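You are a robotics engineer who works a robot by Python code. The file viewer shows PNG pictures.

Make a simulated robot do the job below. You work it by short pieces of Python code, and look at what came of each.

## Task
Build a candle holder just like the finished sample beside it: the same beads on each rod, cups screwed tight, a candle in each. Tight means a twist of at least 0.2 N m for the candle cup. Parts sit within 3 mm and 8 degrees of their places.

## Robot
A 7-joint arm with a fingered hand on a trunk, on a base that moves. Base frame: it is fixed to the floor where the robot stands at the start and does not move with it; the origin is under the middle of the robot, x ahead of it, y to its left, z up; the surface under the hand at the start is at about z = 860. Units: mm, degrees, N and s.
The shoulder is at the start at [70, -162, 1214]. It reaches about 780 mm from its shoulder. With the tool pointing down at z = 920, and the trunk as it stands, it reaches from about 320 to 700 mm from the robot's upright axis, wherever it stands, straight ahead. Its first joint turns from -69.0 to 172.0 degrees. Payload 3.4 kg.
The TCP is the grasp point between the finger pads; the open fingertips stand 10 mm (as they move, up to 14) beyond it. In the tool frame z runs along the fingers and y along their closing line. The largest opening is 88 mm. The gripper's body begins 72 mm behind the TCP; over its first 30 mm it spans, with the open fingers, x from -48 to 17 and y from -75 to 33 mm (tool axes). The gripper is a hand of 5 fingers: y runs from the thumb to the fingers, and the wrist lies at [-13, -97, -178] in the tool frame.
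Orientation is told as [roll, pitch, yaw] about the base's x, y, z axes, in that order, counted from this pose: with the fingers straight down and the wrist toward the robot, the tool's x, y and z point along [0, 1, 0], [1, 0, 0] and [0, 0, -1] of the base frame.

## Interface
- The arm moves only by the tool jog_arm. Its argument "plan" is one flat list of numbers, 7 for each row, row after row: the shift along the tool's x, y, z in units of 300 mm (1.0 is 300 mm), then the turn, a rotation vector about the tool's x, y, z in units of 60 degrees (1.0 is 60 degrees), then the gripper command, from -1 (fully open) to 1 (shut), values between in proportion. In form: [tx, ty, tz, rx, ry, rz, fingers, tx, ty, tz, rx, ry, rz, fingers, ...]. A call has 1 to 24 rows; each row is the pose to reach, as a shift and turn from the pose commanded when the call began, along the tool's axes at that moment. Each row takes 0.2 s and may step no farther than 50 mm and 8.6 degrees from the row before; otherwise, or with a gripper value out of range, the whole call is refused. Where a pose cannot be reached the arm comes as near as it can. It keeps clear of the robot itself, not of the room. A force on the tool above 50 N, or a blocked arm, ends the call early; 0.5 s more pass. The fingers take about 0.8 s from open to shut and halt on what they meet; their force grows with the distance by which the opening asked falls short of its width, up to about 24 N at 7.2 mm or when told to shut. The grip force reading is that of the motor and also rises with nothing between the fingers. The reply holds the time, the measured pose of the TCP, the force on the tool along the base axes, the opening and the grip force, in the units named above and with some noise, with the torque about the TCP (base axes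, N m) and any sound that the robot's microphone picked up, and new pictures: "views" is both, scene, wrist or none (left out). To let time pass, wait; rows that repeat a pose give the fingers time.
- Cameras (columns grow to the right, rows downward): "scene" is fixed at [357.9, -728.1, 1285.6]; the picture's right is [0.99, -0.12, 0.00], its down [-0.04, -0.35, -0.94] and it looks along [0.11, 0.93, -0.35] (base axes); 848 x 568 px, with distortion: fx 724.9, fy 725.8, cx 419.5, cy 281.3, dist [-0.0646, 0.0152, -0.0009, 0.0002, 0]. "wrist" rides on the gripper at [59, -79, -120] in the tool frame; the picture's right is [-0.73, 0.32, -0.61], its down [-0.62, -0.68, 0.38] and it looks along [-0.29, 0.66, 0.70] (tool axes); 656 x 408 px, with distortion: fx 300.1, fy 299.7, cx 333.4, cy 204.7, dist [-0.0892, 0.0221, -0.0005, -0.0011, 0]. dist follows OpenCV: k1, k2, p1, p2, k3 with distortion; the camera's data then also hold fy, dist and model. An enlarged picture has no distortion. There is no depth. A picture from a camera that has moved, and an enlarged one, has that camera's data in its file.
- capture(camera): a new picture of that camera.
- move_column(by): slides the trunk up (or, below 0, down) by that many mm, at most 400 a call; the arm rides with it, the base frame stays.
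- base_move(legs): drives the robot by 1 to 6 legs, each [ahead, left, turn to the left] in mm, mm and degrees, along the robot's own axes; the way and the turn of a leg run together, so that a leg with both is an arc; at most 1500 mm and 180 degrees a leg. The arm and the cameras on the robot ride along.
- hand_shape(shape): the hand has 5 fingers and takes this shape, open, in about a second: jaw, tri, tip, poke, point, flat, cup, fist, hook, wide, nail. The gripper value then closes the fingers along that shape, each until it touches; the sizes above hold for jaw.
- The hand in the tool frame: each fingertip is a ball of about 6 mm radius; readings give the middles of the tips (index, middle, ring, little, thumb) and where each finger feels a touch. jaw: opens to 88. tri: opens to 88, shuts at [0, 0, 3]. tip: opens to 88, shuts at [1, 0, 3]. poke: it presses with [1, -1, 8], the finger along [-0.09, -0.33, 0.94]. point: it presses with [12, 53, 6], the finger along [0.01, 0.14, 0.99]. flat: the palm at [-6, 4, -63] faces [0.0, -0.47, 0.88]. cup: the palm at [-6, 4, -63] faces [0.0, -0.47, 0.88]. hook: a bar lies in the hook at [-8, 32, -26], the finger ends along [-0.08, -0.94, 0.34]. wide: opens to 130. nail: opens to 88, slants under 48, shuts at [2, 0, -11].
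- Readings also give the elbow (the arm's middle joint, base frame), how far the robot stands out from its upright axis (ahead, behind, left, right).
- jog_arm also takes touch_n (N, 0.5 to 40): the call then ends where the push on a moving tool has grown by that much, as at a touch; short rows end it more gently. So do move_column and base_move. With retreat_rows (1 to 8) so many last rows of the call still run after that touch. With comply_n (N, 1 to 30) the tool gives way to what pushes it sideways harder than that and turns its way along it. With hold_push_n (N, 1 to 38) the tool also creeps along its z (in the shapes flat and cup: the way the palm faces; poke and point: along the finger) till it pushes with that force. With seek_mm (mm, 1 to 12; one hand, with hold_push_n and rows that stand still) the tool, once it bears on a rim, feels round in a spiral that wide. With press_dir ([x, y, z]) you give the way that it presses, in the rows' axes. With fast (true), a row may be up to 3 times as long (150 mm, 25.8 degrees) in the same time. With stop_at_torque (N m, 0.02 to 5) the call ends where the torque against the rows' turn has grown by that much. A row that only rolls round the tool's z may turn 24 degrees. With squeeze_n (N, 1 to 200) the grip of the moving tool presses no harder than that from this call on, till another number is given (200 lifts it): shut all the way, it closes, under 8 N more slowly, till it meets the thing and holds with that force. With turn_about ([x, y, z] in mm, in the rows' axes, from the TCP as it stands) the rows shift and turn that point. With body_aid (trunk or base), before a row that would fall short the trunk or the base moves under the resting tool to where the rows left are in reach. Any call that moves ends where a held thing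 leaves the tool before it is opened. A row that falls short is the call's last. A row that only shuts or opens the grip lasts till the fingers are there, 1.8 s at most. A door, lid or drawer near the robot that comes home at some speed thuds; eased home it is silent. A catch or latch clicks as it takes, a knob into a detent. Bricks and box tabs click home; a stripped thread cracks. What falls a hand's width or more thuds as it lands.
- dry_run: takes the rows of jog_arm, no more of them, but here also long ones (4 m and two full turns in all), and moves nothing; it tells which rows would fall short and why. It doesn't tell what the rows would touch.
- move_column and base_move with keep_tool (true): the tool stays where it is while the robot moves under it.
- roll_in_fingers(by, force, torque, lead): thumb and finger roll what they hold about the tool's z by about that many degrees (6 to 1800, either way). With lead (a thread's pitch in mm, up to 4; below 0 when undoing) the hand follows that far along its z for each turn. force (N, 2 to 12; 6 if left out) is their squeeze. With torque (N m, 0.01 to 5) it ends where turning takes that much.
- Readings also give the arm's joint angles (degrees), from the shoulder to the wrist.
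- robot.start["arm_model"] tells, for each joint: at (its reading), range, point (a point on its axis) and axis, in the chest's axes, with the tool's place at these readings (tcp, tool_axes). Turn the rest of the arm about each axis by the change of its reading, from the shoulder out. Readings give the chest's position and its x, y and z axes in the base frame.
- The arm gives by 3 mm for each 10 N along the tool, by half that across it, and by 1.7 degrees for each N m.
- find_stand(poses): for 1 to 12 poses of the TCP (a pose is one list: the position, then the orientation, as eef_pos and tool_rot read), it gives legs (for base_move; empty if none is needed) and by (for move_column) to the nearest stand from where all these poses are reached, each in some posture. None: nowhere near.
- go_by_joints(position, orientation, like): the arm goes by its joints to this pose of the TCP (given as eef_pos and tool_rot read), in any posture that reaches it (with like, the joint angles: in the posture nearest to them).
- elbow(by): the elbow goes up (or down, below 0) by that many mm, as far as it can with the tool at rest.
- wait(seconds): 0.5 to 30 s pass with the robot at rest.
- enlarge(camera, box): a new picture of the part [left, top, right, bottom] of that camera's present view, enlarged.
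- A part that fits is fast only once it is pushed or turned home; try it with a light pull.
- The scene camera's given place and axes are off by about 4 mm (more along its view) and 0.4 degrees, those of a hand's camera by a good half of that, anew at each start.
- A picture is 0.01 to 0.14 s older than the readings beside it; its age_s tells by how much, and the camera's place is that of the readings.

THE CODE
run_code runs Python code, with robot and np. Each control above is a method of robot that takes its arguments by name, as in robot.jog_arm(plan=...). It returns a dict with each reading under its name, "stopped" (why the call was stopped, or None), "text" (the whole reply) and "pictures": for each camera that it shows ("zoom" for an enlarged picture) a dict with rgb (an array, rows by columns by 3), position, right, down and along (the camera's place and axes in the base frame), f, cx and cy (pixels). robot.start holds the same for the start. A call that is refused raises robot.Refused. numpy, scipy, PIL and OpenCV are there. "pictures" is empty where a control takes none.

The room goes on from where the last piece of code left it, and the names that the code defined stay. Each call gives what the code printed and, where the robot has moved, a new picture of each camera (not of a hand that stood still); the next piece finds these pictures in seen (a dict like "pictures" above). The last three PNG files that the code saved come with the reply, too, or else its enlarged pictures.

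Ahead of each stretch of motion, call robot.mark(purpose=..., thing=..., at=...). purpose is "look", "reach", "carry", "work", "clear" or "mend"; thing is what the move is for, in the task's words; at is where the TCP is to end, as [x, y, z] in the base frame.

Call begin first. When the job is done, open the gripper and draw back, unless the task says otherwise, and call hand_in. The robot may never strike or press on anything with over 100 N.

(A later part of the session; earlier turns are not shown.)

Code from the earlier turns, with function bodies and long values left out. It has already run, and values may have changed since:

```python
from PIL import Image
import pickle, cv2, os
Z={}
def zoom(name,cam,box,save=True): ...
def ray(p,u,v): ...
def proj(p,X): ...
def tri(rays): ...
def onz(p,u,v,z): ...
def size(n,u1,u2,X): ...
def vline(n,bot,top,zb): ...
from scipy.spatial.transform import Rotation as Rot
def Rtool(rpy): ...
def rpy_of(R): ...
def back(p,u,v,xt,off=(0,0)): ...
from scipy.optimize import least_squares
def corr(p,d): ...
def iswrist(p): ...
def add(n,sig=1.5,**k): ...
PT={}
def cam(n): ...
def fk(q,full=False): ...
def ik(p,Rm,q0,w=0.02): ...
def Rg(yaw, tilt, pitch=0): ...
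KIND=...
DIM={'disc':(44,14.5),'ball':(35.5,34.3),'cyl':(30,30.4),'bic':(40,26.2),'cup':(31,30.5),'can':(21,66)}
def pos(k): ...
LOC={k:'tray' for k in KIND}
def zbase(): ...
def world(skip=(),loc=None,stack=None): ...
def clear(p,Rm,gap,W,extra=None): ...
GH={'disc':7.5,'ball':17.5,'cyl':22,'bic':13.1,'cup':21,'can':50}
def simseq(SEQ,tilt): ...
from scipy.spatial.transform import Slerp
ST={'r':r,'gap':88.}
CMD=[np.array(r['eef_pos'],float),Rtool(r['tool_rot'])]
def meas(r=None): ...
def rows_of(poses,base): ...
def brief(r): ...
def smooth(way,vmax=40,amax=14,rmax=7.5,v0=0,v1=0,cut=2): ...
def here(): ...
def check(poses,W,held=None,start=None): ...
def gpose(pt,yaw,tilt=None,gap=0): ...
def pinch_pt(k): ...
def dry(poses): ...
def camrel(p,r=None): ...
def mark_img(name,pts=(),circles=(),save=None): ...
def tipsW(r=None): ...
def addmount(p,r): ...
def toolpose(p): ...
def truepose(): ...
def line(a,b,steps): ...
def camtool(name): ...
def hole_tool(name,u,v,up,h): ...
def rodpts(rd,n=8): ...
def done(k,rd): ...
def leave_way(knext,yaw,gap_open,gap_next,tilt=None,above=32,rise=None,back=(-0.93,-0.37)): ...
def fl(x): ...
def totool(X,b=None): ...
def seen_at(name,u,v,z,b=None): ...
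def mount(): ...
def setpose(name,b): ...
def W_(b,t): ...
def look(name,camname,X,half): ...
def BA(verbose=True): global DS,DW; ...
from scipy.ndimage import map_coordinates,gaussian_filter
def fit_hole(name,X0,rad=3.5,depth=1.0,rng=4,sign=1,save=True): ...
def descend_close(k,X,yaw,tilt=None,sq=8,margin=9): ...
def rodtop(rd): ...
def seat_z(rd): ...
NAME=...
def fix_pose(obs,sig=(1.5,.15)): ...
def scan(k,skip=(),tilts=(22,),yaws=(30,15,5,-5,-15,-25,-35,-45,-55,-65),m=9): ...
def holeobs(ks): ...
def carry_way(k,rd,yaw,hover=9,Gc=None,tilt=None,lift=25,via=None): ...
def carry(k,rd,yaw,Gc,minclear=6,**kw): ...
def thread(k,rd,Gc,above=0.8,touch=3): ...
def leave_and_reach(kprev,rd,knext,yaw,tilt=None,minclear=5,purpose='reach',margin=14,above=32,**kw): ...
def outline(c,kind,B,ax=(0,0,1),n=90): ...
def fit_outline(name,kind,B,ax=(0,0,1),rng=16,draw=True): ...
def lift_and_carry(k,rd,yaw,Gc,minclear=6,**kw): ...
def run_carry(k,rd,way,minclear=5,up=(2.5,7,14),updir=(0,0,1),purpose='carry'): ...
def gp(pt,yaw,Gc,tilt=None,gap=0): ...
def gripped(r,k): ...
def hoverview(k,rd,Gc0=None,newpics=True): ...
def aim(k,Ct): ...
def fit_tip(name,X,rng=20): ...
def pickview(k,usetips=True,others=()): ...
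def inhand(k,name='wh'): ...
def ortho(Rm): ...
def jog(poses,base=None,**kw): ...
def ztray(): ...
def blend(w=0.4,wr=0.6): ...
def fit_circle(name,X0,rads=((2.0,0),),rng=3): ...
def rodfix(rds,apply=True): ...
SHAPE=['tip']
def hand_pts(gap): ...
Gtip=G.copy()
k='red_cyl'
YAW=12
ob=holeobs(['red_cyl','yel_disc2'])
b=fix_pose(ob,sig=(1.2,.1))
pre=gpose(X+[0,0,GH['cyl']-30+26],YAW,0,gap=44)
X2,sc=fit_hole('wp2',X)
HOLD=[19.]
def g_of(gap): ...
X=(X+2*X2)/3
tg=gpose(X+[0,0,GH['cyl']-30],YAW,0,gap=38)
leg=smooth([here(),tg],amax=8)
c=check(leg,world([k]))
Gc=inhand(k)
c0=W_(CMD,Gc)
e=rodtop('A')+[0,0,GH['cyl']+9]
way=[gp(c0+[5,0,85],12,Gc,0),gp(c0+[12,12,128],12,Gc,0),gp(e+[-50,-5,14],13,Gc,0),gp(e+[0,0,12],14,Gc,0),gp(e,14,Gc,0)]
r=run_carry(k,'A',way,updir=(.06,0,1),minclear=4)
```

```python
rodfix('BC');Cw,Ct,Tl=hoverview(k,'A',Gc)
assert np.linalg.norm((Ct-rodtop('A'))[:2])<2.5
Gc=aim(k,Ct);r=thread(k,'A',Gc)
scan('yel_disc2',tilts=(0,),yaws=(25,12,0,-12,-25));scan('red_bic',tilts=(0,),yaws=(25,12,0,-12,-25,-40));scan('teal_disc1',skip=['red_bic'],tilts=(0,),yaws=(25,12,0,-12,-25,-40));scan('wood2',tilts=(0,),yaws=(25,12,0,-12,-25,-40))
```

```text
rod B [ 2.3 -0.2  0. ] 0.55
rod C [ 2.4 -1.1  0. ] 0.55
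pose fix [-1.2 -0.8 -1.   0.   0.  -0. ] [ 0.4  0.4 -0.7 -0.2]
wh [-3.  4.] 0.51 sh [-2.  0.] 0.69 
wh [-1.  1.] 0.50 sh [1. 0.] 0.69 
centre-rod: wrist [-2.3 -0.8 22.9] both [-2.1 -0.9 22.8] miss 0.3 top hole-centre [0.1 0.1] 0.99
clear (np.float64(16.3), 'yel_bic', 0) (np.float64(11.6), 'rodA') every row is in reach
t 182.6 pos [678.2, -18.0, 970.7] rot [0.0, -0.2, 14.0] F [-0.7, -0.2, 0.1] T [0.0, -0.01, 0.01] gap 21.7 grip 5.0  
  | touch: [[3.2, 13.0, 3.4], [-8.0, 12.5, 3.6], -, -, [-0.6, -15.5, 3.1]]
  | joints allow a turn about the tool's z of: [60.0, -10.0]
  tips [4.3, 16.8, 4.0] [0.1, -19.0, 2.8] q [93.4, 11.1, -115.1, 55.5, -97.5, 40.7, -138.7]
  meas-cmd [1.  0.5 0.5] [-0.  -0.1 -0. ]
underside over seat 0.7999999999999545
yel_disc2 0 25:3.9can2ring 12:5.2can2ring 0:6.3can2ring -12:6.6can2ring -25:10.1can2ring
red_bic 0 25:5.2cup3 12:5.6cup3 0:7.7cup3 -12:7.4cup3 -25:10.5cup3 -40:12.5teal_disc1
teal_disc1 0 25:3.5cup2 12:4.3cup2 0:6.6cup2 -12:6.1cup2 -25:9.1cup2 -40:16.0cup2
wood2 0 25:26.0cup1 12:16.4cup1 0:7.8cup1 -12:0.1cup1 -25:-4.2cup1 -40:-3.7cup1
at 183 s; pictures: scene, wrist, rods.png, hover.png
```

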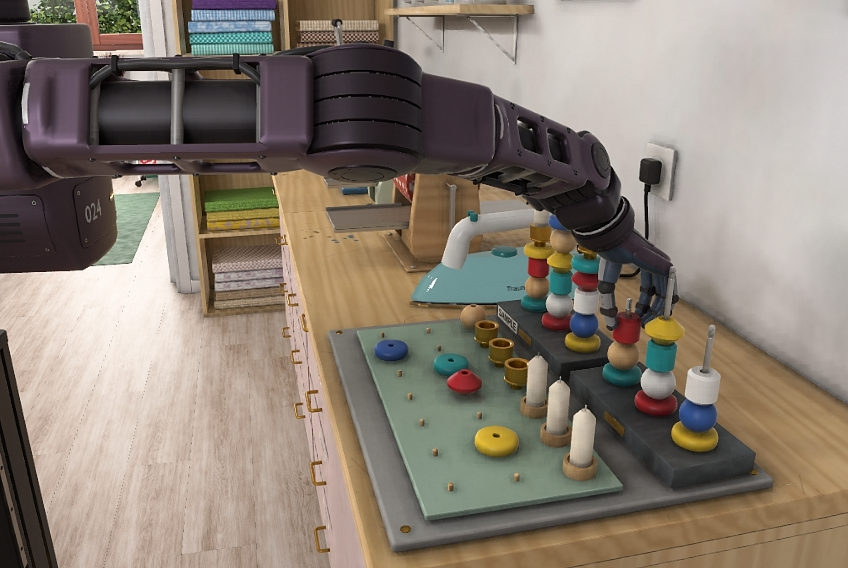

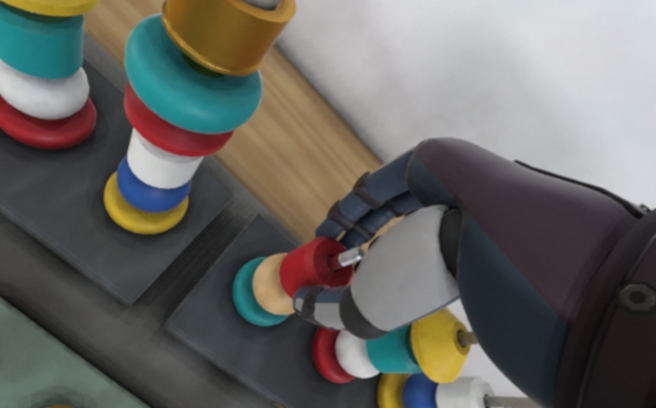

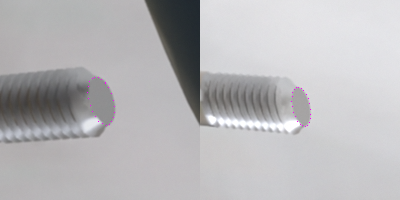

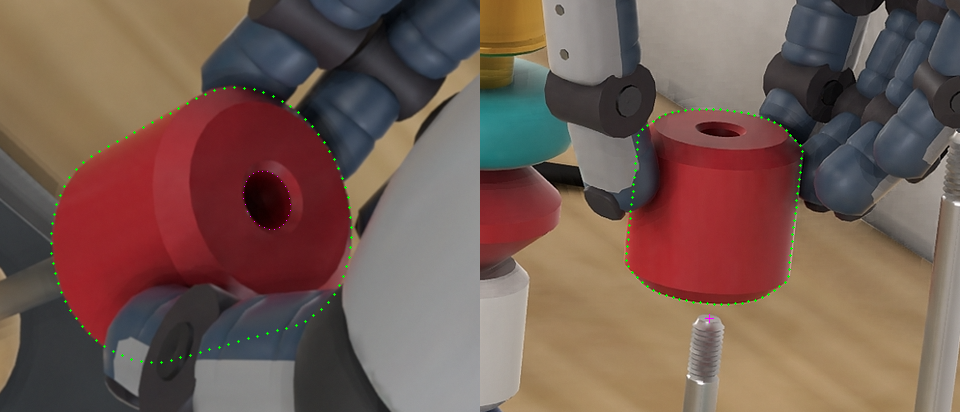

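```python
def leave_top(kprev,rd,knext,yaw,tilt=0,above=30,margin=12,minclear=4.5,ztop=None,go=None,mid=None):
    if LOC[kprev]=='tray': done(kprev,rd)
    go=go or DIM[KIND[kprev]][0]+12;gn=DIM[KIND[knext]][0]+margin;a=here()
    pre=gpose(pinch_pt(knext)+[0,0,above],yaw,tilt,gap=gn);sl=Slerp([0,1],Rot.from_matrix([a[1],pre[1]]))
    zt=(ztop or rodtop(rd)[2])+30;p1=np.r_[a[0][:2],max(zt,a[0][2]+26)];p2=p1+[-70,-8,6];p4=pre[0]+[0,0,60]+(p2-pre[0])*[.1,.1,0];p4[2]=max(p4[2],995)
    way=[(a[0],a[1],go),(p1,a[1],go),(p2,sl(.1).as_matrix(),go)]+([] if mid is None else [(np.array(mid,float),sl(.6).as_matrix(),gn)])+[(p4,pre[1],gn),pre];leg=smooth(way,amax=12)
    c=check(leg,world([kprev]),start=way[0]);c2=check(leg[2:],world(),start=leg[1]);d=dry(leg);print(c,c2,d)
    assert min(c[0],c2[0])>=minclear and 'every row' in d
    robot.mark(purpose='clear',thing=NAME[kprev],at=fl(CMD[0]));jog([way[0]])
    robot.mark(purpose='reach',thing=NAME[knext],at=fl(pinch_pt(knext)));r=jog(leg);assert not r['stopped']
    blend();return r
def pickview(k,usetips=True,others=(),rad=3.5,depth=1.0):
    look('wp','wrist',pos(k),90);X,sc=fit_hole('wp',pos(k),save=False,rad=rad,depth=depth);uvh=proj(cam('wp'),X);print('seen-model',X-pos(k),round(sc,2))
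    r=ST['r'];ft=r['fingertips'];half=(ft[0][1]-ft[4][1])/2
    tl=[np.array([0,half-.5,3]),np.array([0,-half-.5,2.8])] if SHAPE[0]=='tip' else [np.array([-23.2,half-.3,0]),np.array([0,-half-.5,2.8])]
    look('sp','scene',CMD[0],71);im2=np.ascontiguousarray(Z['sp']['rgb']).copy();T=[]
    for t in tl:
        uv,s,pts=fit_tip('sp',W_(CMD,t),rng=16);print('  tip',uv-proj(cam('sp'),W_(CMD,t)),round(s,2))
        if s>.33 and usetips: T.append((t,uv))
        for u,v in pts: cv2.circle(im2,(int(round(u)),int(round(v))),0,(0,255,0),-1)
    ob=[('wp',*uvh,pos(k),3)]+[o[:4]+(5,) for o in holeobs(others)]
    def res(e):
        b=(CMD[0]+e,CMD[1])
        return np.concatenate([(proj(camtool(n),totool(Xk,b))-[u,v])/s for n,u,v,Xk,s in ob]+[(proj(cam('sp'),W_(b,t))-uv)/[6,3] for t,uv in T]+[e/1.3])
    s=least_squares(res,np.zeros(3));print('  pose fix',s.x,s.fun[:-3]);CMD[0]=CMD[0]+s.x;setpose('wp',CMD)
    X,sc=fit_hole('wp',pos(k),save=False,rad=rad,depth=depth)
    im=np.ascontiguousarray(Z['wp']['rgb']).copy()
    for u,v in proj(cam('wp'),np.array([X+[rad*np.cos(a),rad*np.sin(a),-depth] for a in np.linspace(0,6.28,40)])): cv2.circle(im,(int(round(u)),int(round(v))),0,(255,0,255),-1)
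    Image.fromarray(np.hstack([im[:,120:520],im2[80:492,124:724]])).save('pick.png');print('  final',X-pos(k))
    return X
r=leave_top('red_cyl','A','yel_disc2',-5)
k='yel_disc2';YAW=-5;X=pickview(k)
```

```text
(np.float64(7.8), 'can2', 8) (np.float64(7.8), 'can2', 6) every row is in reach
t 183.8 pos [678.5, -17.9, 970.9] rot [0.0, -0.3, 14.0] F [-0.4, 0.0, -1.0] T [-0.02, -0.01, 0.01] gap 39.9 grip 0.1  
  | mean force: [-0.08, 0.03, -0.15]
  | joints allow a turn about the tool's z of: [60.0, -10.0]
  tips [4.6, 27.6, 4.5] [0.9, -28.0, 2.4] q [93.5, 11.1, -115.1, 55.5, -97.5, 40.7, -138.7]
  meas-cmd [1.3 0.6 0.7] [-0.  -0.2 -0. ]
t 186.4 pos [513.1, -118.5, 923.3] rot [-0.1, 0.0, -5.0] F [-0.2, 0.4, -0.4] T [0.0, 0.0, 0.0] gap 56.5 grip 0.0  
  | joints allow a turn about the tool's z of: [100.0, -50.0]
  tips [4.4, 33.6, 3.7] [0.3, -34.5, 3.2] q [99.7, 36.6, -126.5, 113.2, -138.2, 60.3, -76.9]
  meas-cmd [ 2.6 -0.7  1.2] [-0.1  0.  -0. ]
  readings-cmd [ 2.8 -0.2  1. ]
seen-model [-1.6  0.5  0. ] 0.96
  tip [ 15. -10.] 0.56
  tip [11. -4.] 0.46
  pose fix [ 1.3 -0.   1.1] [-0.1  0.4 -1.1  1.2 -0.5 -0.7]
  final [0.2 0.  0. ]
at 186 s; pictures: scene, wrist, pick.png
```

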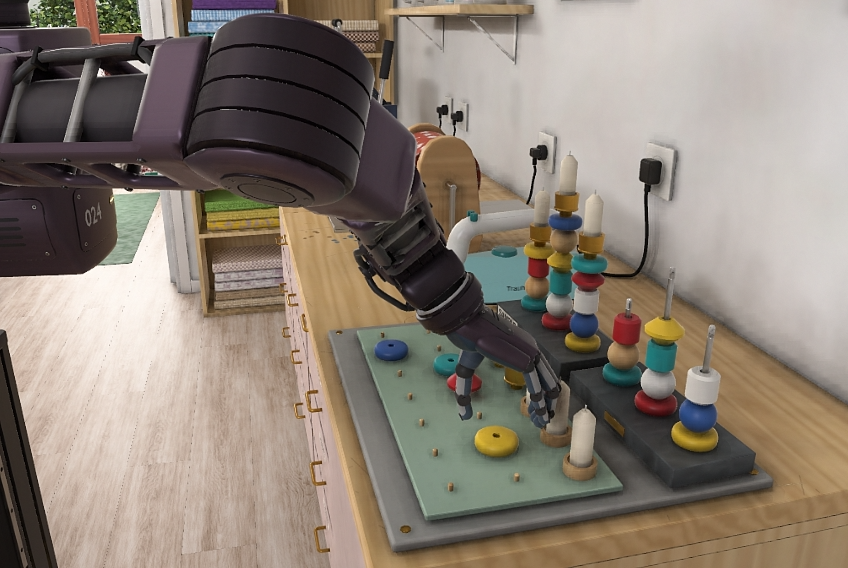

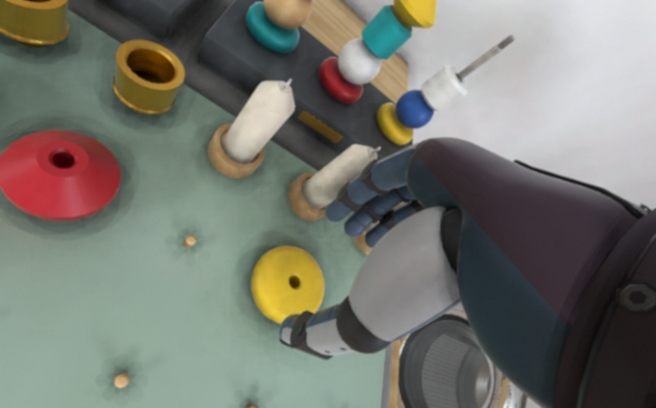

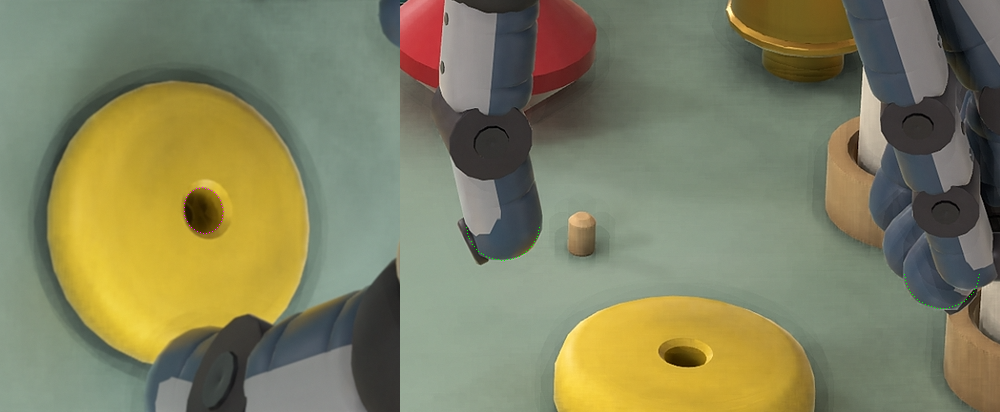

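```python
GH['disc']=7.6;HOLD[0]=33.
tg=gpose(X+[0,0,GH['disc']-14.3],YAW,0,gap=52);c=check([tg],world([k]));print(c);assert c[0]>3
r=descend_close(k,X,YAW,tilt=0,sq=6,margin=8);print(r['fingertips'])
Gc=inhand(k)
```

```text
(np.float64(6.2), 'can2ring', 0)
clear (np.float64(6.2), 'can2ring', 3)
t 188.8 pos [510.2, -118.2, 893.1] rot [-0.1, 0.0, -5.0] F [0.9, -0.7, -0.2] T [0.01, -0.01, 0.01] gap 35.5 grip 5.9  
  | touch: [[4.3, 19.3, 4.1], [-7.7, 18.6, 2.9], -, -, [1.3, -22.2, 3.3]]
  | joints allow a turn about the tool's z of: [110.0, -50.0]
  tips [4.8, 23.9, 3.0] [0.1, -26.8, 2.8] q [95.1, 35.9, -126.9, 111.2, -143.0, 59.7, -74.5]
  meas-cmd [-0.6 -0.4  0.7] [-0.1  0.  -0. ]
[[4.8, 23.9, 3.0], [-9.5, 23.5, 3.9], [-23.6, 17.8, -0.3], [-36.5, 18.4, -9.4], [0.1, -26.8, 2.8]]
in hand [-0.4 -0.7  3. ] score 0.95
at 189 s; pictures: scene, wrist, 351_zoom.png
```

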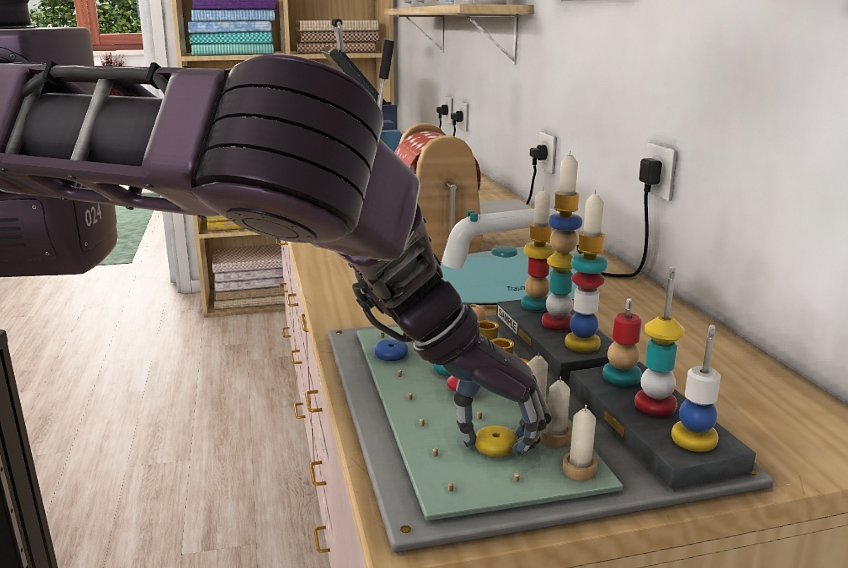

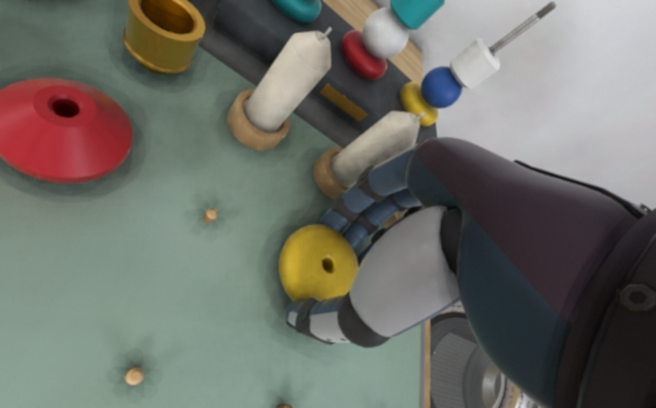

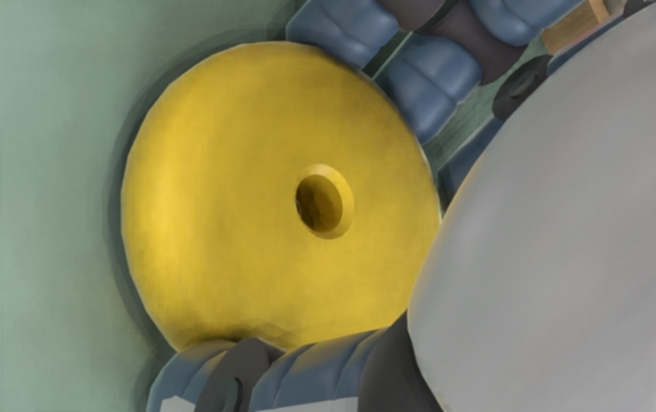

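```python
c0=W_(CMD,Gc);e=rodtop('A')+[0,0,GH['disc']+9]
way=[gp(c0+[0,0,75],-5,Gc,0),gp(c0+[20,20,118],-1,Gc,0),gp(e+[-55,-5,14],12,Gc,0),gp(e+[0,0,12],14,Gc,0),gp(e,14,Gc,0)]
r=run_carry(k,'A',way,minclear=5);rodfix('BC');Cw,Ct,Tl=hoverview(k,'A',Gc)
```

```text
(np.float64(12.2), 'can2', 0) (np.float64(9.0), 'rodA', 8) every row is in reach
t 192.0 pos [677.0, -18.0, 1017.0] rot [0.1, 0.2, 14.0] F [0.3, -0.6, -0.3] T [-0.01, 0.01, 0.0] gap 35.5 grip 6.3  
  | touch: [[3.5, 20.0, 2.4], [-7.8, 18.6, 2.9], -, -, [-1.2, -23.1, 3.4]]
  | joints allow a turn about the tool's z of: [60.0, -10.0]
  tips [4.8, 23.9, 3.0] [-1.1, -26.8, 1.8] q [98.2, 12.6, -113.0, 58.3, -94.8, 45.5, -140.4]
  meas-cmd [-1.4  0.8  1.3] [ 0.1  0.2 -0. ]
  readings-cmd [-1.4  1.1  0.7]
rod B [-1.7  3.2  0. ] 0.26
rod C [ 1.6 -0.2  0. ] 0.49
pose fix [-0.5 -0.9  0.8  0.   0.  -0. ] [ 3.2 -0.6 -4.2  0.9]
wh [4. 5.] 0.49 sh [-7. -1.] 0.46 
wh [ 4. -2.] 0.49 sh [-2.  2.] 0.47 
centre-rod: wrist [-1.  -1.2 17.3] both [-2.1 -0.9 17.9] miss 1.0 top hole-centre [0.1 0.2] 0.97
at 192 s; pictures: scene, wrist, rods.png, hover.png
```

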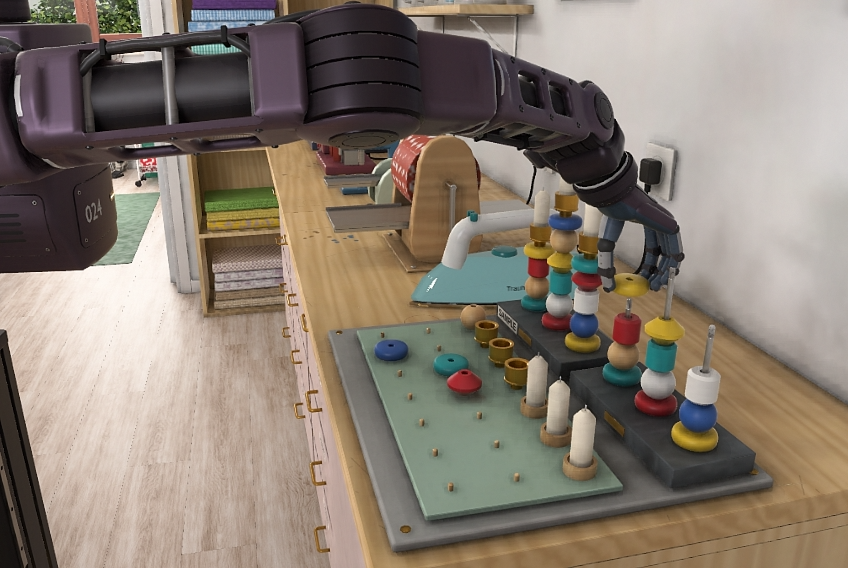

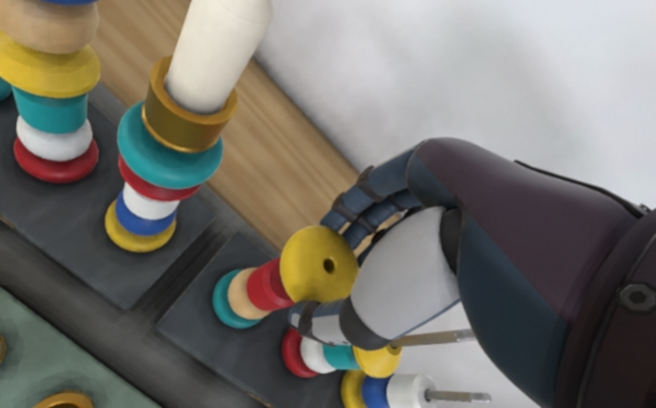

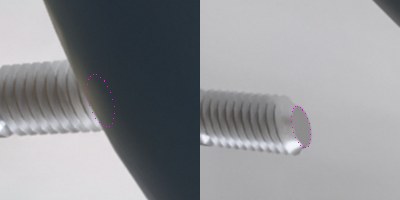

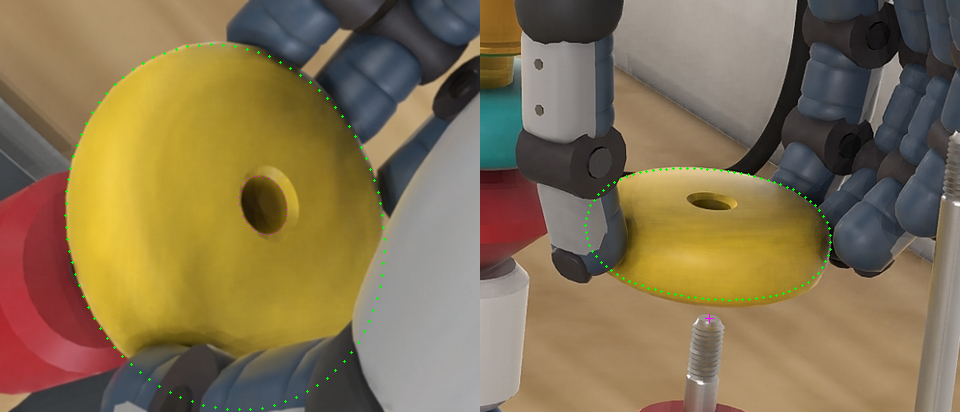

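```python
CMD[0]=CMD[0]-[-.5,-.9,.8];rodfix('C');Cw,Ct,Tl=hoverview(k,'A',Gc)
def holetri(k,Ct):
    top=Ct+[0,0,DIM[KIND[k]][1]/2];rays=[]
    for n in('wh','sh'):
        X,sc=fit_hole(n,top,save=False,rng=5);rays.append(ray(cam(n),*proj(cam(n),X)));print(n,round(sc,2))
    X,e=tri(rays);return X,sum(e)
Xt,e=holetri(k,Ct);print(Xt-rodtop('A'),e)
```

```text
rod C [ 1.6 -0.1  0. ] 0.51
pose fix [-1.1 -0.5 -0.3  0.   0.  -0. ] [-0.1  0.3]
wh [4. 5.] 0.48 sh [-2. -6.] 0.46 
wh [0. 1.] 0.48 sh [1. 0.] 0.46 
centre-rod: wrist [-1.7 -0.8 16.1] both [-2.4 -0.5 17.4] miss 0.2 top hole-centre [0.  0.2] 0.97
wh 0.97
sh 0.78
[-2.2 -0.4 24.1] 0.07386619042762413
at 192 s; pictures: rods.png, hover.png
```

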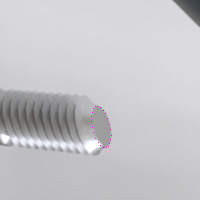

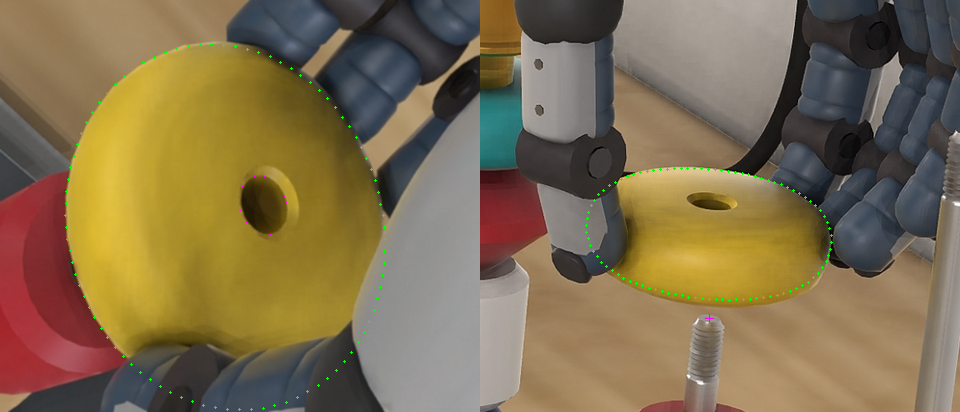

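```python
Gc=aim(k,rodtop('A')+[-2.0,-0.4,17.0]);r=thread(k,'A',Gc);assert not r['stopped'] and r['finger_gap']>30
r=leave_top(k,'A','red_bic',-22)
k='red_bic';YAW=-22;X=pickview(k,others=['teal_disc1'])
```

```text
clear (np.float64(20.3), 'rodB', 0) (np.float64(18.1), 'rodA') every row is in reach
t 193.8 pos [678.4, -18.5, 985.4] rot [0.0, 0.1, 14.1] F [-0.8, -0.5, 0.4] T [-0.01, -0.01, -0.02] gap 35.6 grip 5.7  
  | touch: [[4.0, 19.7, 3.0], [-8.2, 19.3, 3.5], -, -, [1.9, -22.4, 3.2]]
  | joints allow a turn about the tool's z of: [60.0, -10.0]
  tips [4.8, 23.9, 3.0] [-0.6, -27.2, 2.2] q [94.8, 11.7, -113.9, 56.4, -96.8, 42.6, -139.6]
  meas-cmd [-0.4 -0.1 -0.4] [-0.1 -0.1  0.1]
underside over seat 0.7999999999999545
(np.float64(15.2), 'red_bic', 10) (np.float64(15.2), 'red_bic', 8) every row is in reach
t 194.9 pos [678.4, -18.6, 985.1] rot [0.1, 0.1, 14.0] F [0.5, -0.1, -0.1] T [0.01, 0.04, 0.02] gap 55.5 grip 0.1  
  | mean force: [0.12, 0.05, 0.04]
  | joints allow a turn about the tool's z of: [60.0, -10.0]
  tips [4.8, 33.3, 2.8] [-0.6, -35.2, 1.3] q [94.8, 11.8, -113.9, 56.4, -96.8, 42.6, -139.7]
  meas-cmd [-0.4 -0.2 -0.7] [ 0. -0.  0.]
t 197.5 pos [497.5, -2.5, 927.6] rot [-0.1, 0.0, -21.9] F [0.0, 0.8, 0.4] T [0.0, -0.01, 0.04] gap 52.4 grip 0.1  
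  | joints allow a turn about the tool's z of: [70.0, -80.0]
  tips [5.3, 32.6, 2.7] [0.6, -33.3, 1.9] q [102.1, 8.8, -127.7, 104.7, -121.8, 72.6, -50.6]
  meas-cmd [-0.7  0.1  0.1] [-0.1  0.   0.1]
  readings-cmd [-0.8 -0.7 -0.6]
seen-model [0.4 0.4 0. ] 0.98
  tip [ 6. -2.] 0.5
  tip [6. 2.] 0.69
teal_disc1 [0.7 0.5 0. ] 0.88
  pose fix [-0.4 -0.4  0.1] [-0.1  0.2 -0.1  0.8 -1.2  0.9 -1.3 -0.5]
  final [ 0.1 -0.1  0. ]
at 198 s; pictures: scene, wrist, pick.png
```

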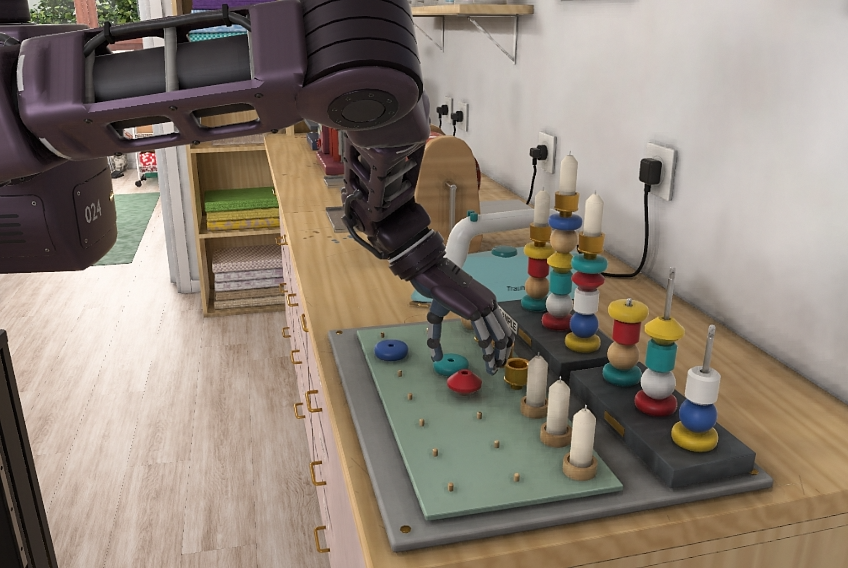

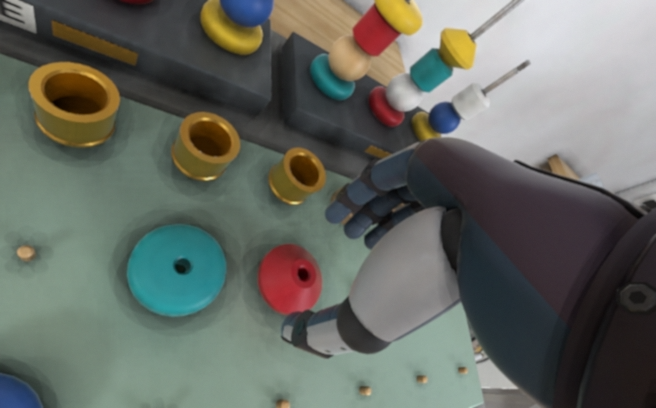

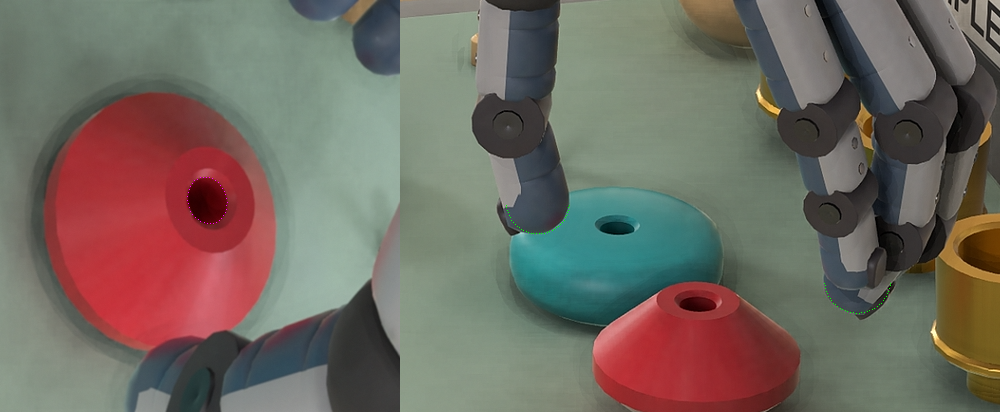

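```python
HOLD[0]=29.;GH['bic']=12.9
def gripped(r,k):
    t=r.get('touch');print('touch',t)
    return t is not None and t[4] is not None and (t[0] is not None or t[1] is not None) and r['grip_force']>3.3 and abs(r['finger_gap']-(DIM[KIND[k]][0]-7))<4.5
r=descend_close(k,X,YAW,tilt=0,sq=6,margin=9);assert gripped(r,k)
Gc=inhand(k)
c0=W_(CMD,Gc);e=rodtop('C')+[0,0,GH['bic']+9]
way=[gp(c0+[0,0,70],-22,Gc,0),gp(c0+[35,-35,122],-21,Gc,0),gp(e+[-60,8,14],-18,Gc,0),gp(e+[0,0,12],-18,Gc,0),gp(e,-18,Gc,0)]
r=run_carry(k,'C',way,minclear=5);rodfix('B');Cw,Ct,Tl=hoverview(k,'C',Gc)
```

```text
clear (np.float64(9.4), 'cup3', 3)
t 200.6 pos [499.8, -3.4, 899.3] rot [-0.3, 0.1, -21.7] F [-1.9, 0.8, 1.1] T [0.01, -0.01, -0.01] gap 33.9 grip 5.2  
  | touch: [[2.9, 19.8, 3.2], [-9.0, 18.1, 3.7], -, -, [-1.4, -19.5, 3.0]]
  | joints allow a turn about the tool's z of: [70.0, -80.0]
  tips [5.2, 22.8, 3.8] [0.0, -24.1, 1.9] q [98.2, 7.7, -129.3, 101.8, -125.0, 71.4, -49.5]
  meas-cmd [ 1.5 -0.8  1.5] [-0.2  0.2  0.3]
touch [[2.9, 19.8, 3.2], [-9.0, 18.1, 3.7], None, None, [-1.4, -19.5, 3.0]]
in hand [-1.4 -0.4  3. ] score 0.97
(np.float64(15.8), 'cup3', 0) (np.float64(9.0), 'rodC', 10) every row is in reach
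t 202.1 pos [501.3, -2.3, 926.3] rot [-0.3, 0.1, -21.7] F [0.5, -0.2, -0.5] T [-0.01, 0.0, 0.0] gap 29.3 grip 0.0 STOP stopped in row 6: the held thing left the tool; the commanded pose is now the measured one
  | joints allow a turn about the tool's z of: [70.0, -80.0]
  | stopped in row 6: the held thing left the tool; the commanded pose is now the measured one
  tips [5.2, 21.3, 3.0] [0.7, -21.2, 1.9] q [101.6, 8.9, -127.3, 103.9, -121.9, 72.6, -51.5]
  meas-cmd [0. 0. 0.] [0. 0. 0.]
Traceback (most recent call last):
  File "code88", line 10, in <module>
    r=run_carry(k,'C',way,minclear=5);rodfix('B');Cw,Ct,Tl=hoverview(k,'C',Gc)
  File "code58", line 8, in run_carry
    r=jog(ups+leg);assert not r['stopped'];blend();return r
                          ^^^^^^^^^^^^^^^^
AssertionError
at 202 s; pictures: scene, wrist, 375_zoom.png
```

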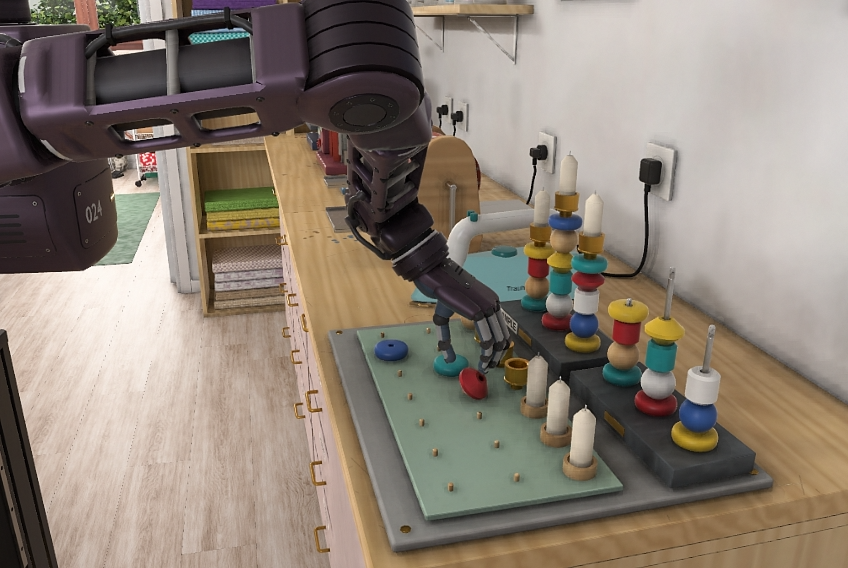

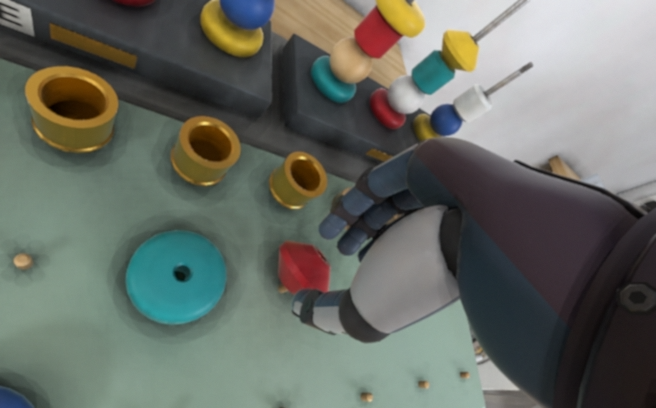

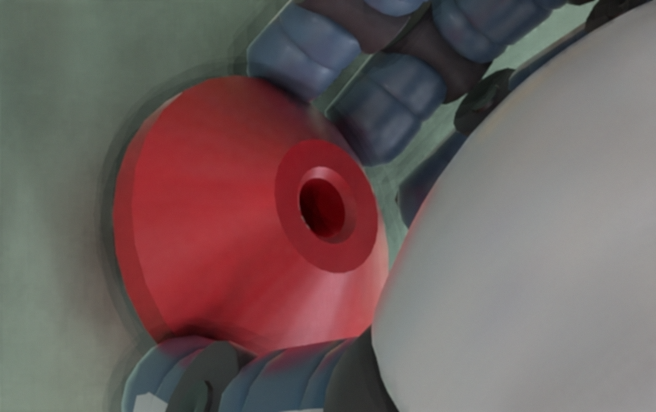

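```python
robot.mark(purpose='mend',thing=NAME[k],at=fl(CMD[0]))
r=robot.wait(seconds=1.0);ST['r']=r;ST['gap']=29.3;brief(r);CMD[:]=meas();blend(.7)
look('b1','scene',np.array([505,-15,895.]),71);mark_img('b1',[pos('cup3'),pos('teal_disc1')])
look('b2','wrist',np.array([505,-15,895.]),80);mark_img('b2',[pos('cup3')])
```

```text
t 203.1 pos [500.9, -2.1, 926.6] rot [-0.3, 0.1, -21.7] F [-0.1, 0.5, -0.3] T [0.04, -0.03, 0.0] gap 30.2 grip 0.1  
  | mean force: [-0.14, 0.04, 0.05]
  tips [5.2, 21.3, 3.0] [0.7, -21.2, 1.9] q [101.6, 8.9, -127.3, 103.9, -121.9, 72.6, -51.5]
  readings-cmd [-0.7 -0.3 -0.6]
at 203 s; pictures: scene, wrist, b1.png, b2.png
```

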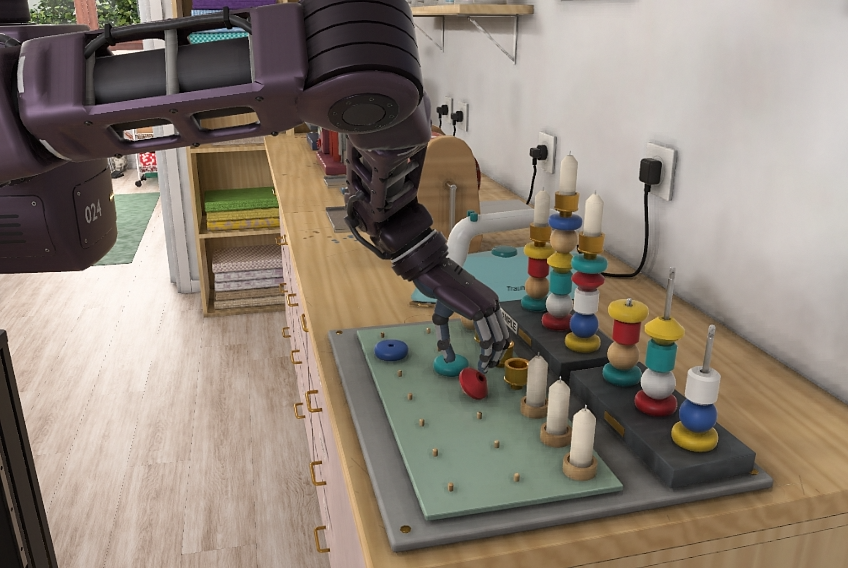

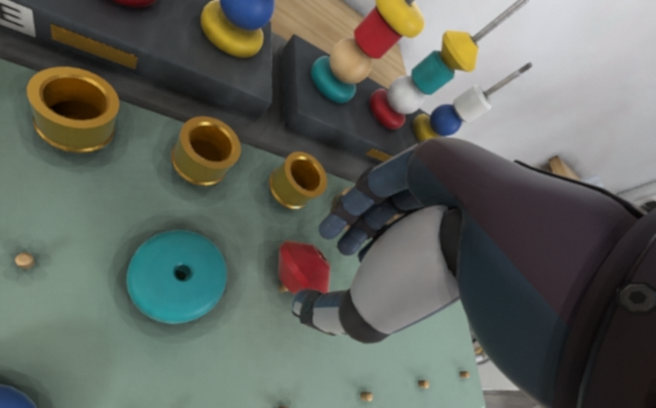

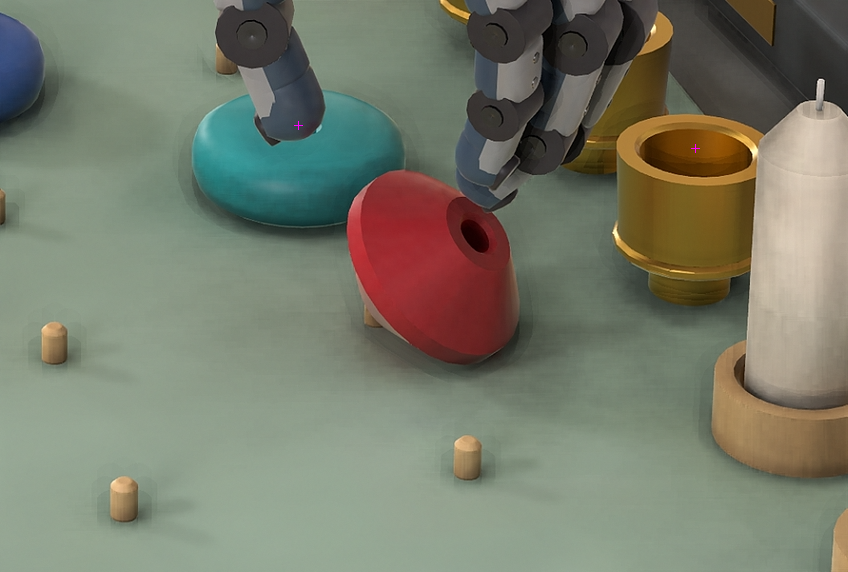

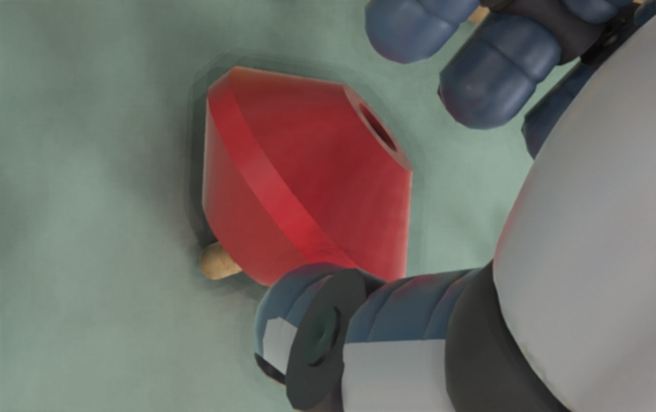

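```python
b=fix_pose(holeobs(['teal_disc1']),sig=(1.0,.05));CMD[:]=[b[0],ortho(b[1])]
look('b2','wrist',np.array([505,-15,895.]),80)
top,e=tri([ray(cam('b1'),477,234),ray(cam('b2'),377,127)]);print(top,e)
from scipy.optimize import minimize
def axis_of(th,ph): return np.array([np.sin(np.radians(th))*np.cos(np.radians(ph)),np.sin(np.radians(th))*np.sin(np.radians(ph)),np.cos(np.radians(th))])
def ringpts(B,ax,rr,z,n=60):
    e1=np.cross([0,1,0],ax);e1/=np.linalg.norm(e1);e2=np.cross(ax,e1);an=np.linspace(0,2*np.pi,n,endpoint=False)
    return B+ax*z+rr*(np.outer(np.cos(an),e1)+np.outer(np.sin(an),e2))
def fit_pose(names,kind,x0,sigmas=(4,2,1),topobs=(),draw='fit.png'):
    hh=DIM[kind][1];x=np.array(x0,float)
    for sg in sigmas:
        ims={n:gaussian_filter(Z[n]['rgb'].astype(float),(sg,sg,0)) for n in names};cs={n:cam(n) for n in names}
        def f(x):
            ax=axis_of(*x[3:]);B=x[:3]-ax*hh/2;s=0
            for n in names:
                pts,nr=outline(cs[n],kind,B,ax,n=120)
                sm=lambda p:np.stack([map_coordinates(ims[n][...,i],p.T[::-1],order=1,mode='nearest') for i in range(3)],-1)
                s-=np.tanh(np.linalg.norm(sm(pts+nr*1.5*sg)-sm(pts-nr*1.5*sg),axis=1)/70).mean()
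            for n,u,v in topobs: s+=0.004*np.sum((proj(cs[n],B+ax*hh)-[u,v])**2)
            return s
        sim=np.vstack([x]+[x+np.eye(5)[i]*[.8,.8,.8,3,4][i] for i in range(5)])
        x=minimize(f,x,method='Nelder-Mead',options=dict(initial_simplex=sim,xatol=.02,fatol=1e-4,maxfev=900)).x
    ax=axis_of(*x[3:]);B=x[:3]-ax*hh/2;out=[]
    for n in names:
        im=np.ascontiguousarray(Z[n]['rgb']).copy()
        for u,v in np.vstack([outline(cam(n),kind,B,ax)[0],proj(cam(n),ringpts(B,ax,3.5,hh-1,24))]): cv2.circle(im,(int(round(u)),int(round(v))),0,(0,255,0),-1)
        u,v=proj(cam(n),x[:3]);u0=int(np.clip(u-210,0,im.shape[1]-420));v0=int(np.clip(v-200,0,im.shape[0]-400));out.append(im[v0:v0+400,u0:u0+420])
    Image.fromarray(np.hstack(out)).save(draw);return x,f(x)
ax=axis_of(43,-45);x,s=fit_pose(['b1','b2'],'bic',np.r_[top-13*ax,43,-45],topobs=[('b1',477,234),('b2',377,127)]);print(x,s)
```

```text
teal_disc1 [-0.3  0.4  0. ] 0.88
pose fix [ 0.3 -0.3  0.1 -0.  -0.  -0. ] [ 0.1 -0. ]
[514.  -14.9 905.8] [np.float64(0.025413914316731945), np.float64(0.025413914316624365)]
[506.7  -9.6 896.6  44.4 -35.3] -0.9356345503526735
at 203 s; pictures: fit.png
```

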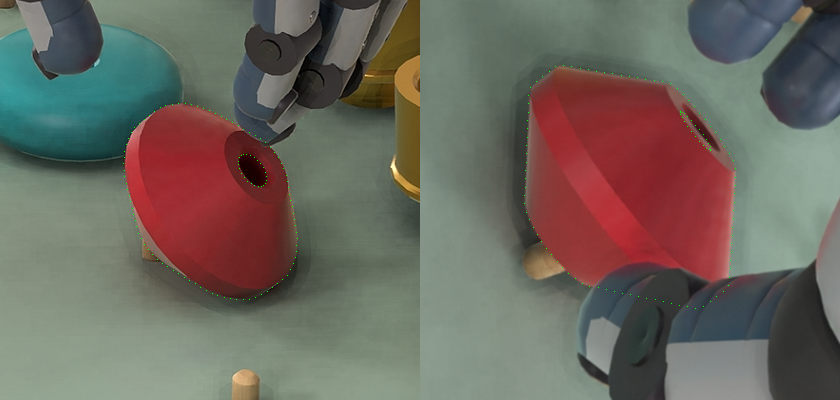

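```python
BC=x[:3].copy();BTH,BPH=x[3],x[4]
SHAPE[0]='tip';G=Gtip;q0=np.array(r['joint angles']);W=world(['red_bic'])
for t in (10,16,22,28):
    ps=gpose(BC,BPH+90,t);q,e=ik(ps[0],ps[1],q0);print('pick',t,[clear(ps[0],ps[1],g,W) for g in (40,52)],q,round(e,1))
for al in (-22,-28):
  for y in (-30,-15,0,15,30):
    ps=gpose(rodtop('C')+[0,0,-18],y,al);q,e=ik(ps[0],ps[1],q0);print('place',al,y,clear(ps[0],ps[1],52,world(['red_bic','rodC'])),clear(ps[0],ps[1],40,[w for w in W if w[0]=='rodC']),q,round(e,1))
SHAPE[0]='jaw'
a=here();leg=smooth([a,gpose(BC+[0,0,62],10,8,gap=50),gpose(BC+[0,0,55],BPH+90,22,gap=54)]);print(len(leg),dry(leg))
```

```text
pick 10 [(np.float64(4.7), 'cup3'), (np.float64(4.7), 'cup3')] [ 104.5   18.2 -147.    91.3 -164.    -7.2  -78.3] 4.1
pick 16 [(np.float64(1.6), 'cup3'), (np.float64(1.6), 'cup3')] [ 102.9   18.3 -147.    86.3 -164.   -15.7  -75.4] 2.7
pick 22 [(np.float64(-6.7), 'can1'), (np.float64(-6.7), 'can1')] [ 101.    18.  -147.    80.7 -164.   -24.3  -72.3] 0.1
pick 28 [(np.float64(-13.3), 'can1'), (np.float64(-13.3), 'can1')] [  98.5   17.7 -147.    75.1 -161.9  -32.5  -71.2] 0.0
place -22 -30 (np.float64(16.5), 'rodB') (np.float64(0.9), 'rodC') [  88.8   -5.5 -120.4   11.5 -102.7   70.9 -132.4] 9.4
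place -22 -15 (np.float64(18.6), 'rodB') (np.float64(0.9), 'rodC') [  93.4    5.9 -116.7   35.7 -109.1   66.3 -132.1] 0.0
place -22 0 (np.float64(25.0), 'rodB') (np.float64(0.9), 'rodC') [  95.7   14.6 -115.3   51.  -112.6   58.6 -137.4] 0.0
place -22 15 (np.float64(24.9), 'rodB') (np.float64(0.9), 'rodC') [  95.8   21.  -112.6   58.5 -113.    50.4 -149.4] 0.0
place -22 30 (np.float64(19.4), 'rodB') (np.float64(0.9), 'rodC') [  95.4   25.6 -111.    61.1 -106.    41.9 -168.3] 0.0
place -28 -30 (np.float64(10.3), 'rodB') (np.float64(1.3), 'rodC') [  88.4   -6.9 -124.3   11.5 -102.9   72.7 -133.3] 17.9
place -28 -15 (np.float64(10.7), 'rodB') (np.float64(1.3), 'rodC') [  90.8    0.5 -116.1   26.4 -111.7   68.7 -137.8] 0.0
place -28 0 (np.float64(17.6), 'rodB') (np.float64(1.3), 'rodC') [  95.7   11.5 -118.1   49.3 -114.7   61.1 -137.2] 0.0
place -28 15 (np.float64(16.5), 'rodB') (np.float64(1.3), 'rodC') [  96.7   19.  -115.9   59.8 -117.9   52.6 -145.7] 0.0
place -28 30 (np.float64(12.0), 'rodB') (np.float64(1.3), 'rodC') [  97.2   24.6 -115.4   64.7 -114.6   42.3 -160. ] 0.0
14 would fall short: row 13, 14 (row 13: joint 7 at its end (1 is at the shoulder); short by 1.0 mm and 6.0 degrees; another posture of the arm reaches the last pose; with body_aid the robot looks for a place from which the rows are in reach)
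at 203 s; pictures: scene, wrist
```

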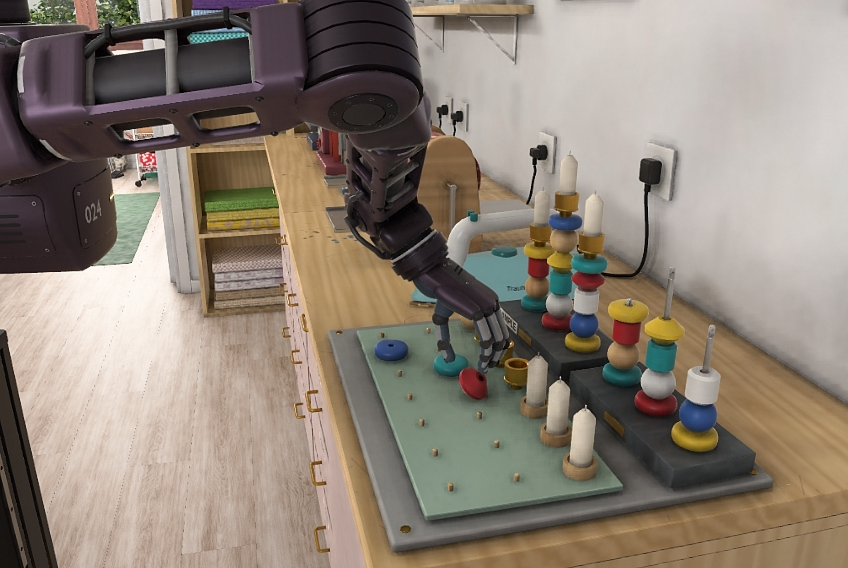

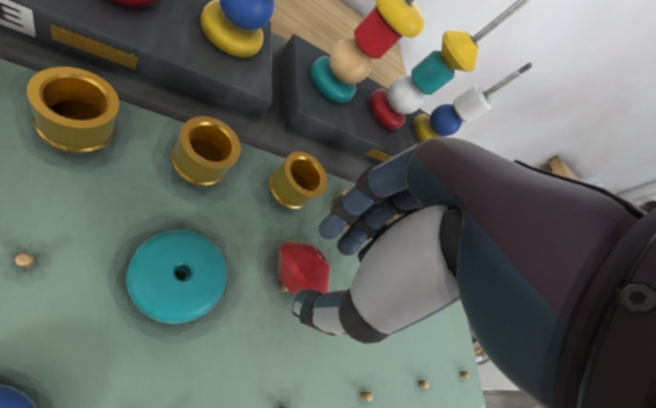

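```python
SHAPE[0]='tip'
def iks(p,Rm,n=14):
    rs=np.random.RandomState(1);out=[]
    for i in range(n):
        q,e=ik(p,Rm,np.array(r['joint angles'])+rs.randn(7)*[20,25,20,20,35,30,60],w=.05)
        if e<.5 and not any(np.abs(q-o).max()<8 for o in out): out.append(q)
    return out
for yaw,ts in ((BPH+90,(0,10)),(BPH+85,(10,)),(BPH-90,(0,-10,10)),(BPH-85,(0,))):
    for t in ts:
        ps=gpose(BC,yaw,t);print(round(yaw),t,[clear(ps[0],ps[1],g,W) for g in (40,52)],iks(ps[0],ps[1]))
SHAPE[0]='jaw'
a=here()
for yaw,t in ((BPH+90,8),(BPH+90,0),(BPH+86,8)):
    leg=smooth([a,gpose(BC+[0,0,55],10,t/2,gap=50),gpose(BC+[0,0,50],yaw,t,gap=54),gpose(BC,yaw,t,gap=54)]);print(round(yaw),t,len(leg),dry(leg))
```

```text
55 0 [(np.float64(9.8), 'cup3'), (np.float64(9.8), 'cup3')] [array([  88. ,   31.5, -115. ,   97.7, -111.9,   29.2, -155. ])]
55 10 [(np.float64(4.7), 'cup3'), (np.float64(4.7), 'cup3')] []
50 10 [(np.float64(5.5), 'cup3'), (np.float64(5.5), 'cup3')] [array([  79.5,   34.5, -102.9,   93.3,  -98.8,   33.8, -165.8])]
-125 0 [(np.float64(15.0), 'cup3'), (np.float64(14.1), 'cup3')] []
-125 -10 [(np.float64(11.8), 'cup3'), (np.float64(10.8), 'cup3')] []
-125 10 [(np.float64(17.8), 'cup3'), (np.float64(15.8), 'cup3')] []
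-120 0 [(np.float64(17.5), 'cup3'), (np.float64(17.0), 'cup3')] []
55 8 14 every row is in reach
55 0 14 every row is in reach
51 8 14 every row is in reach
at 203 s; pictures: scene, wrist
```

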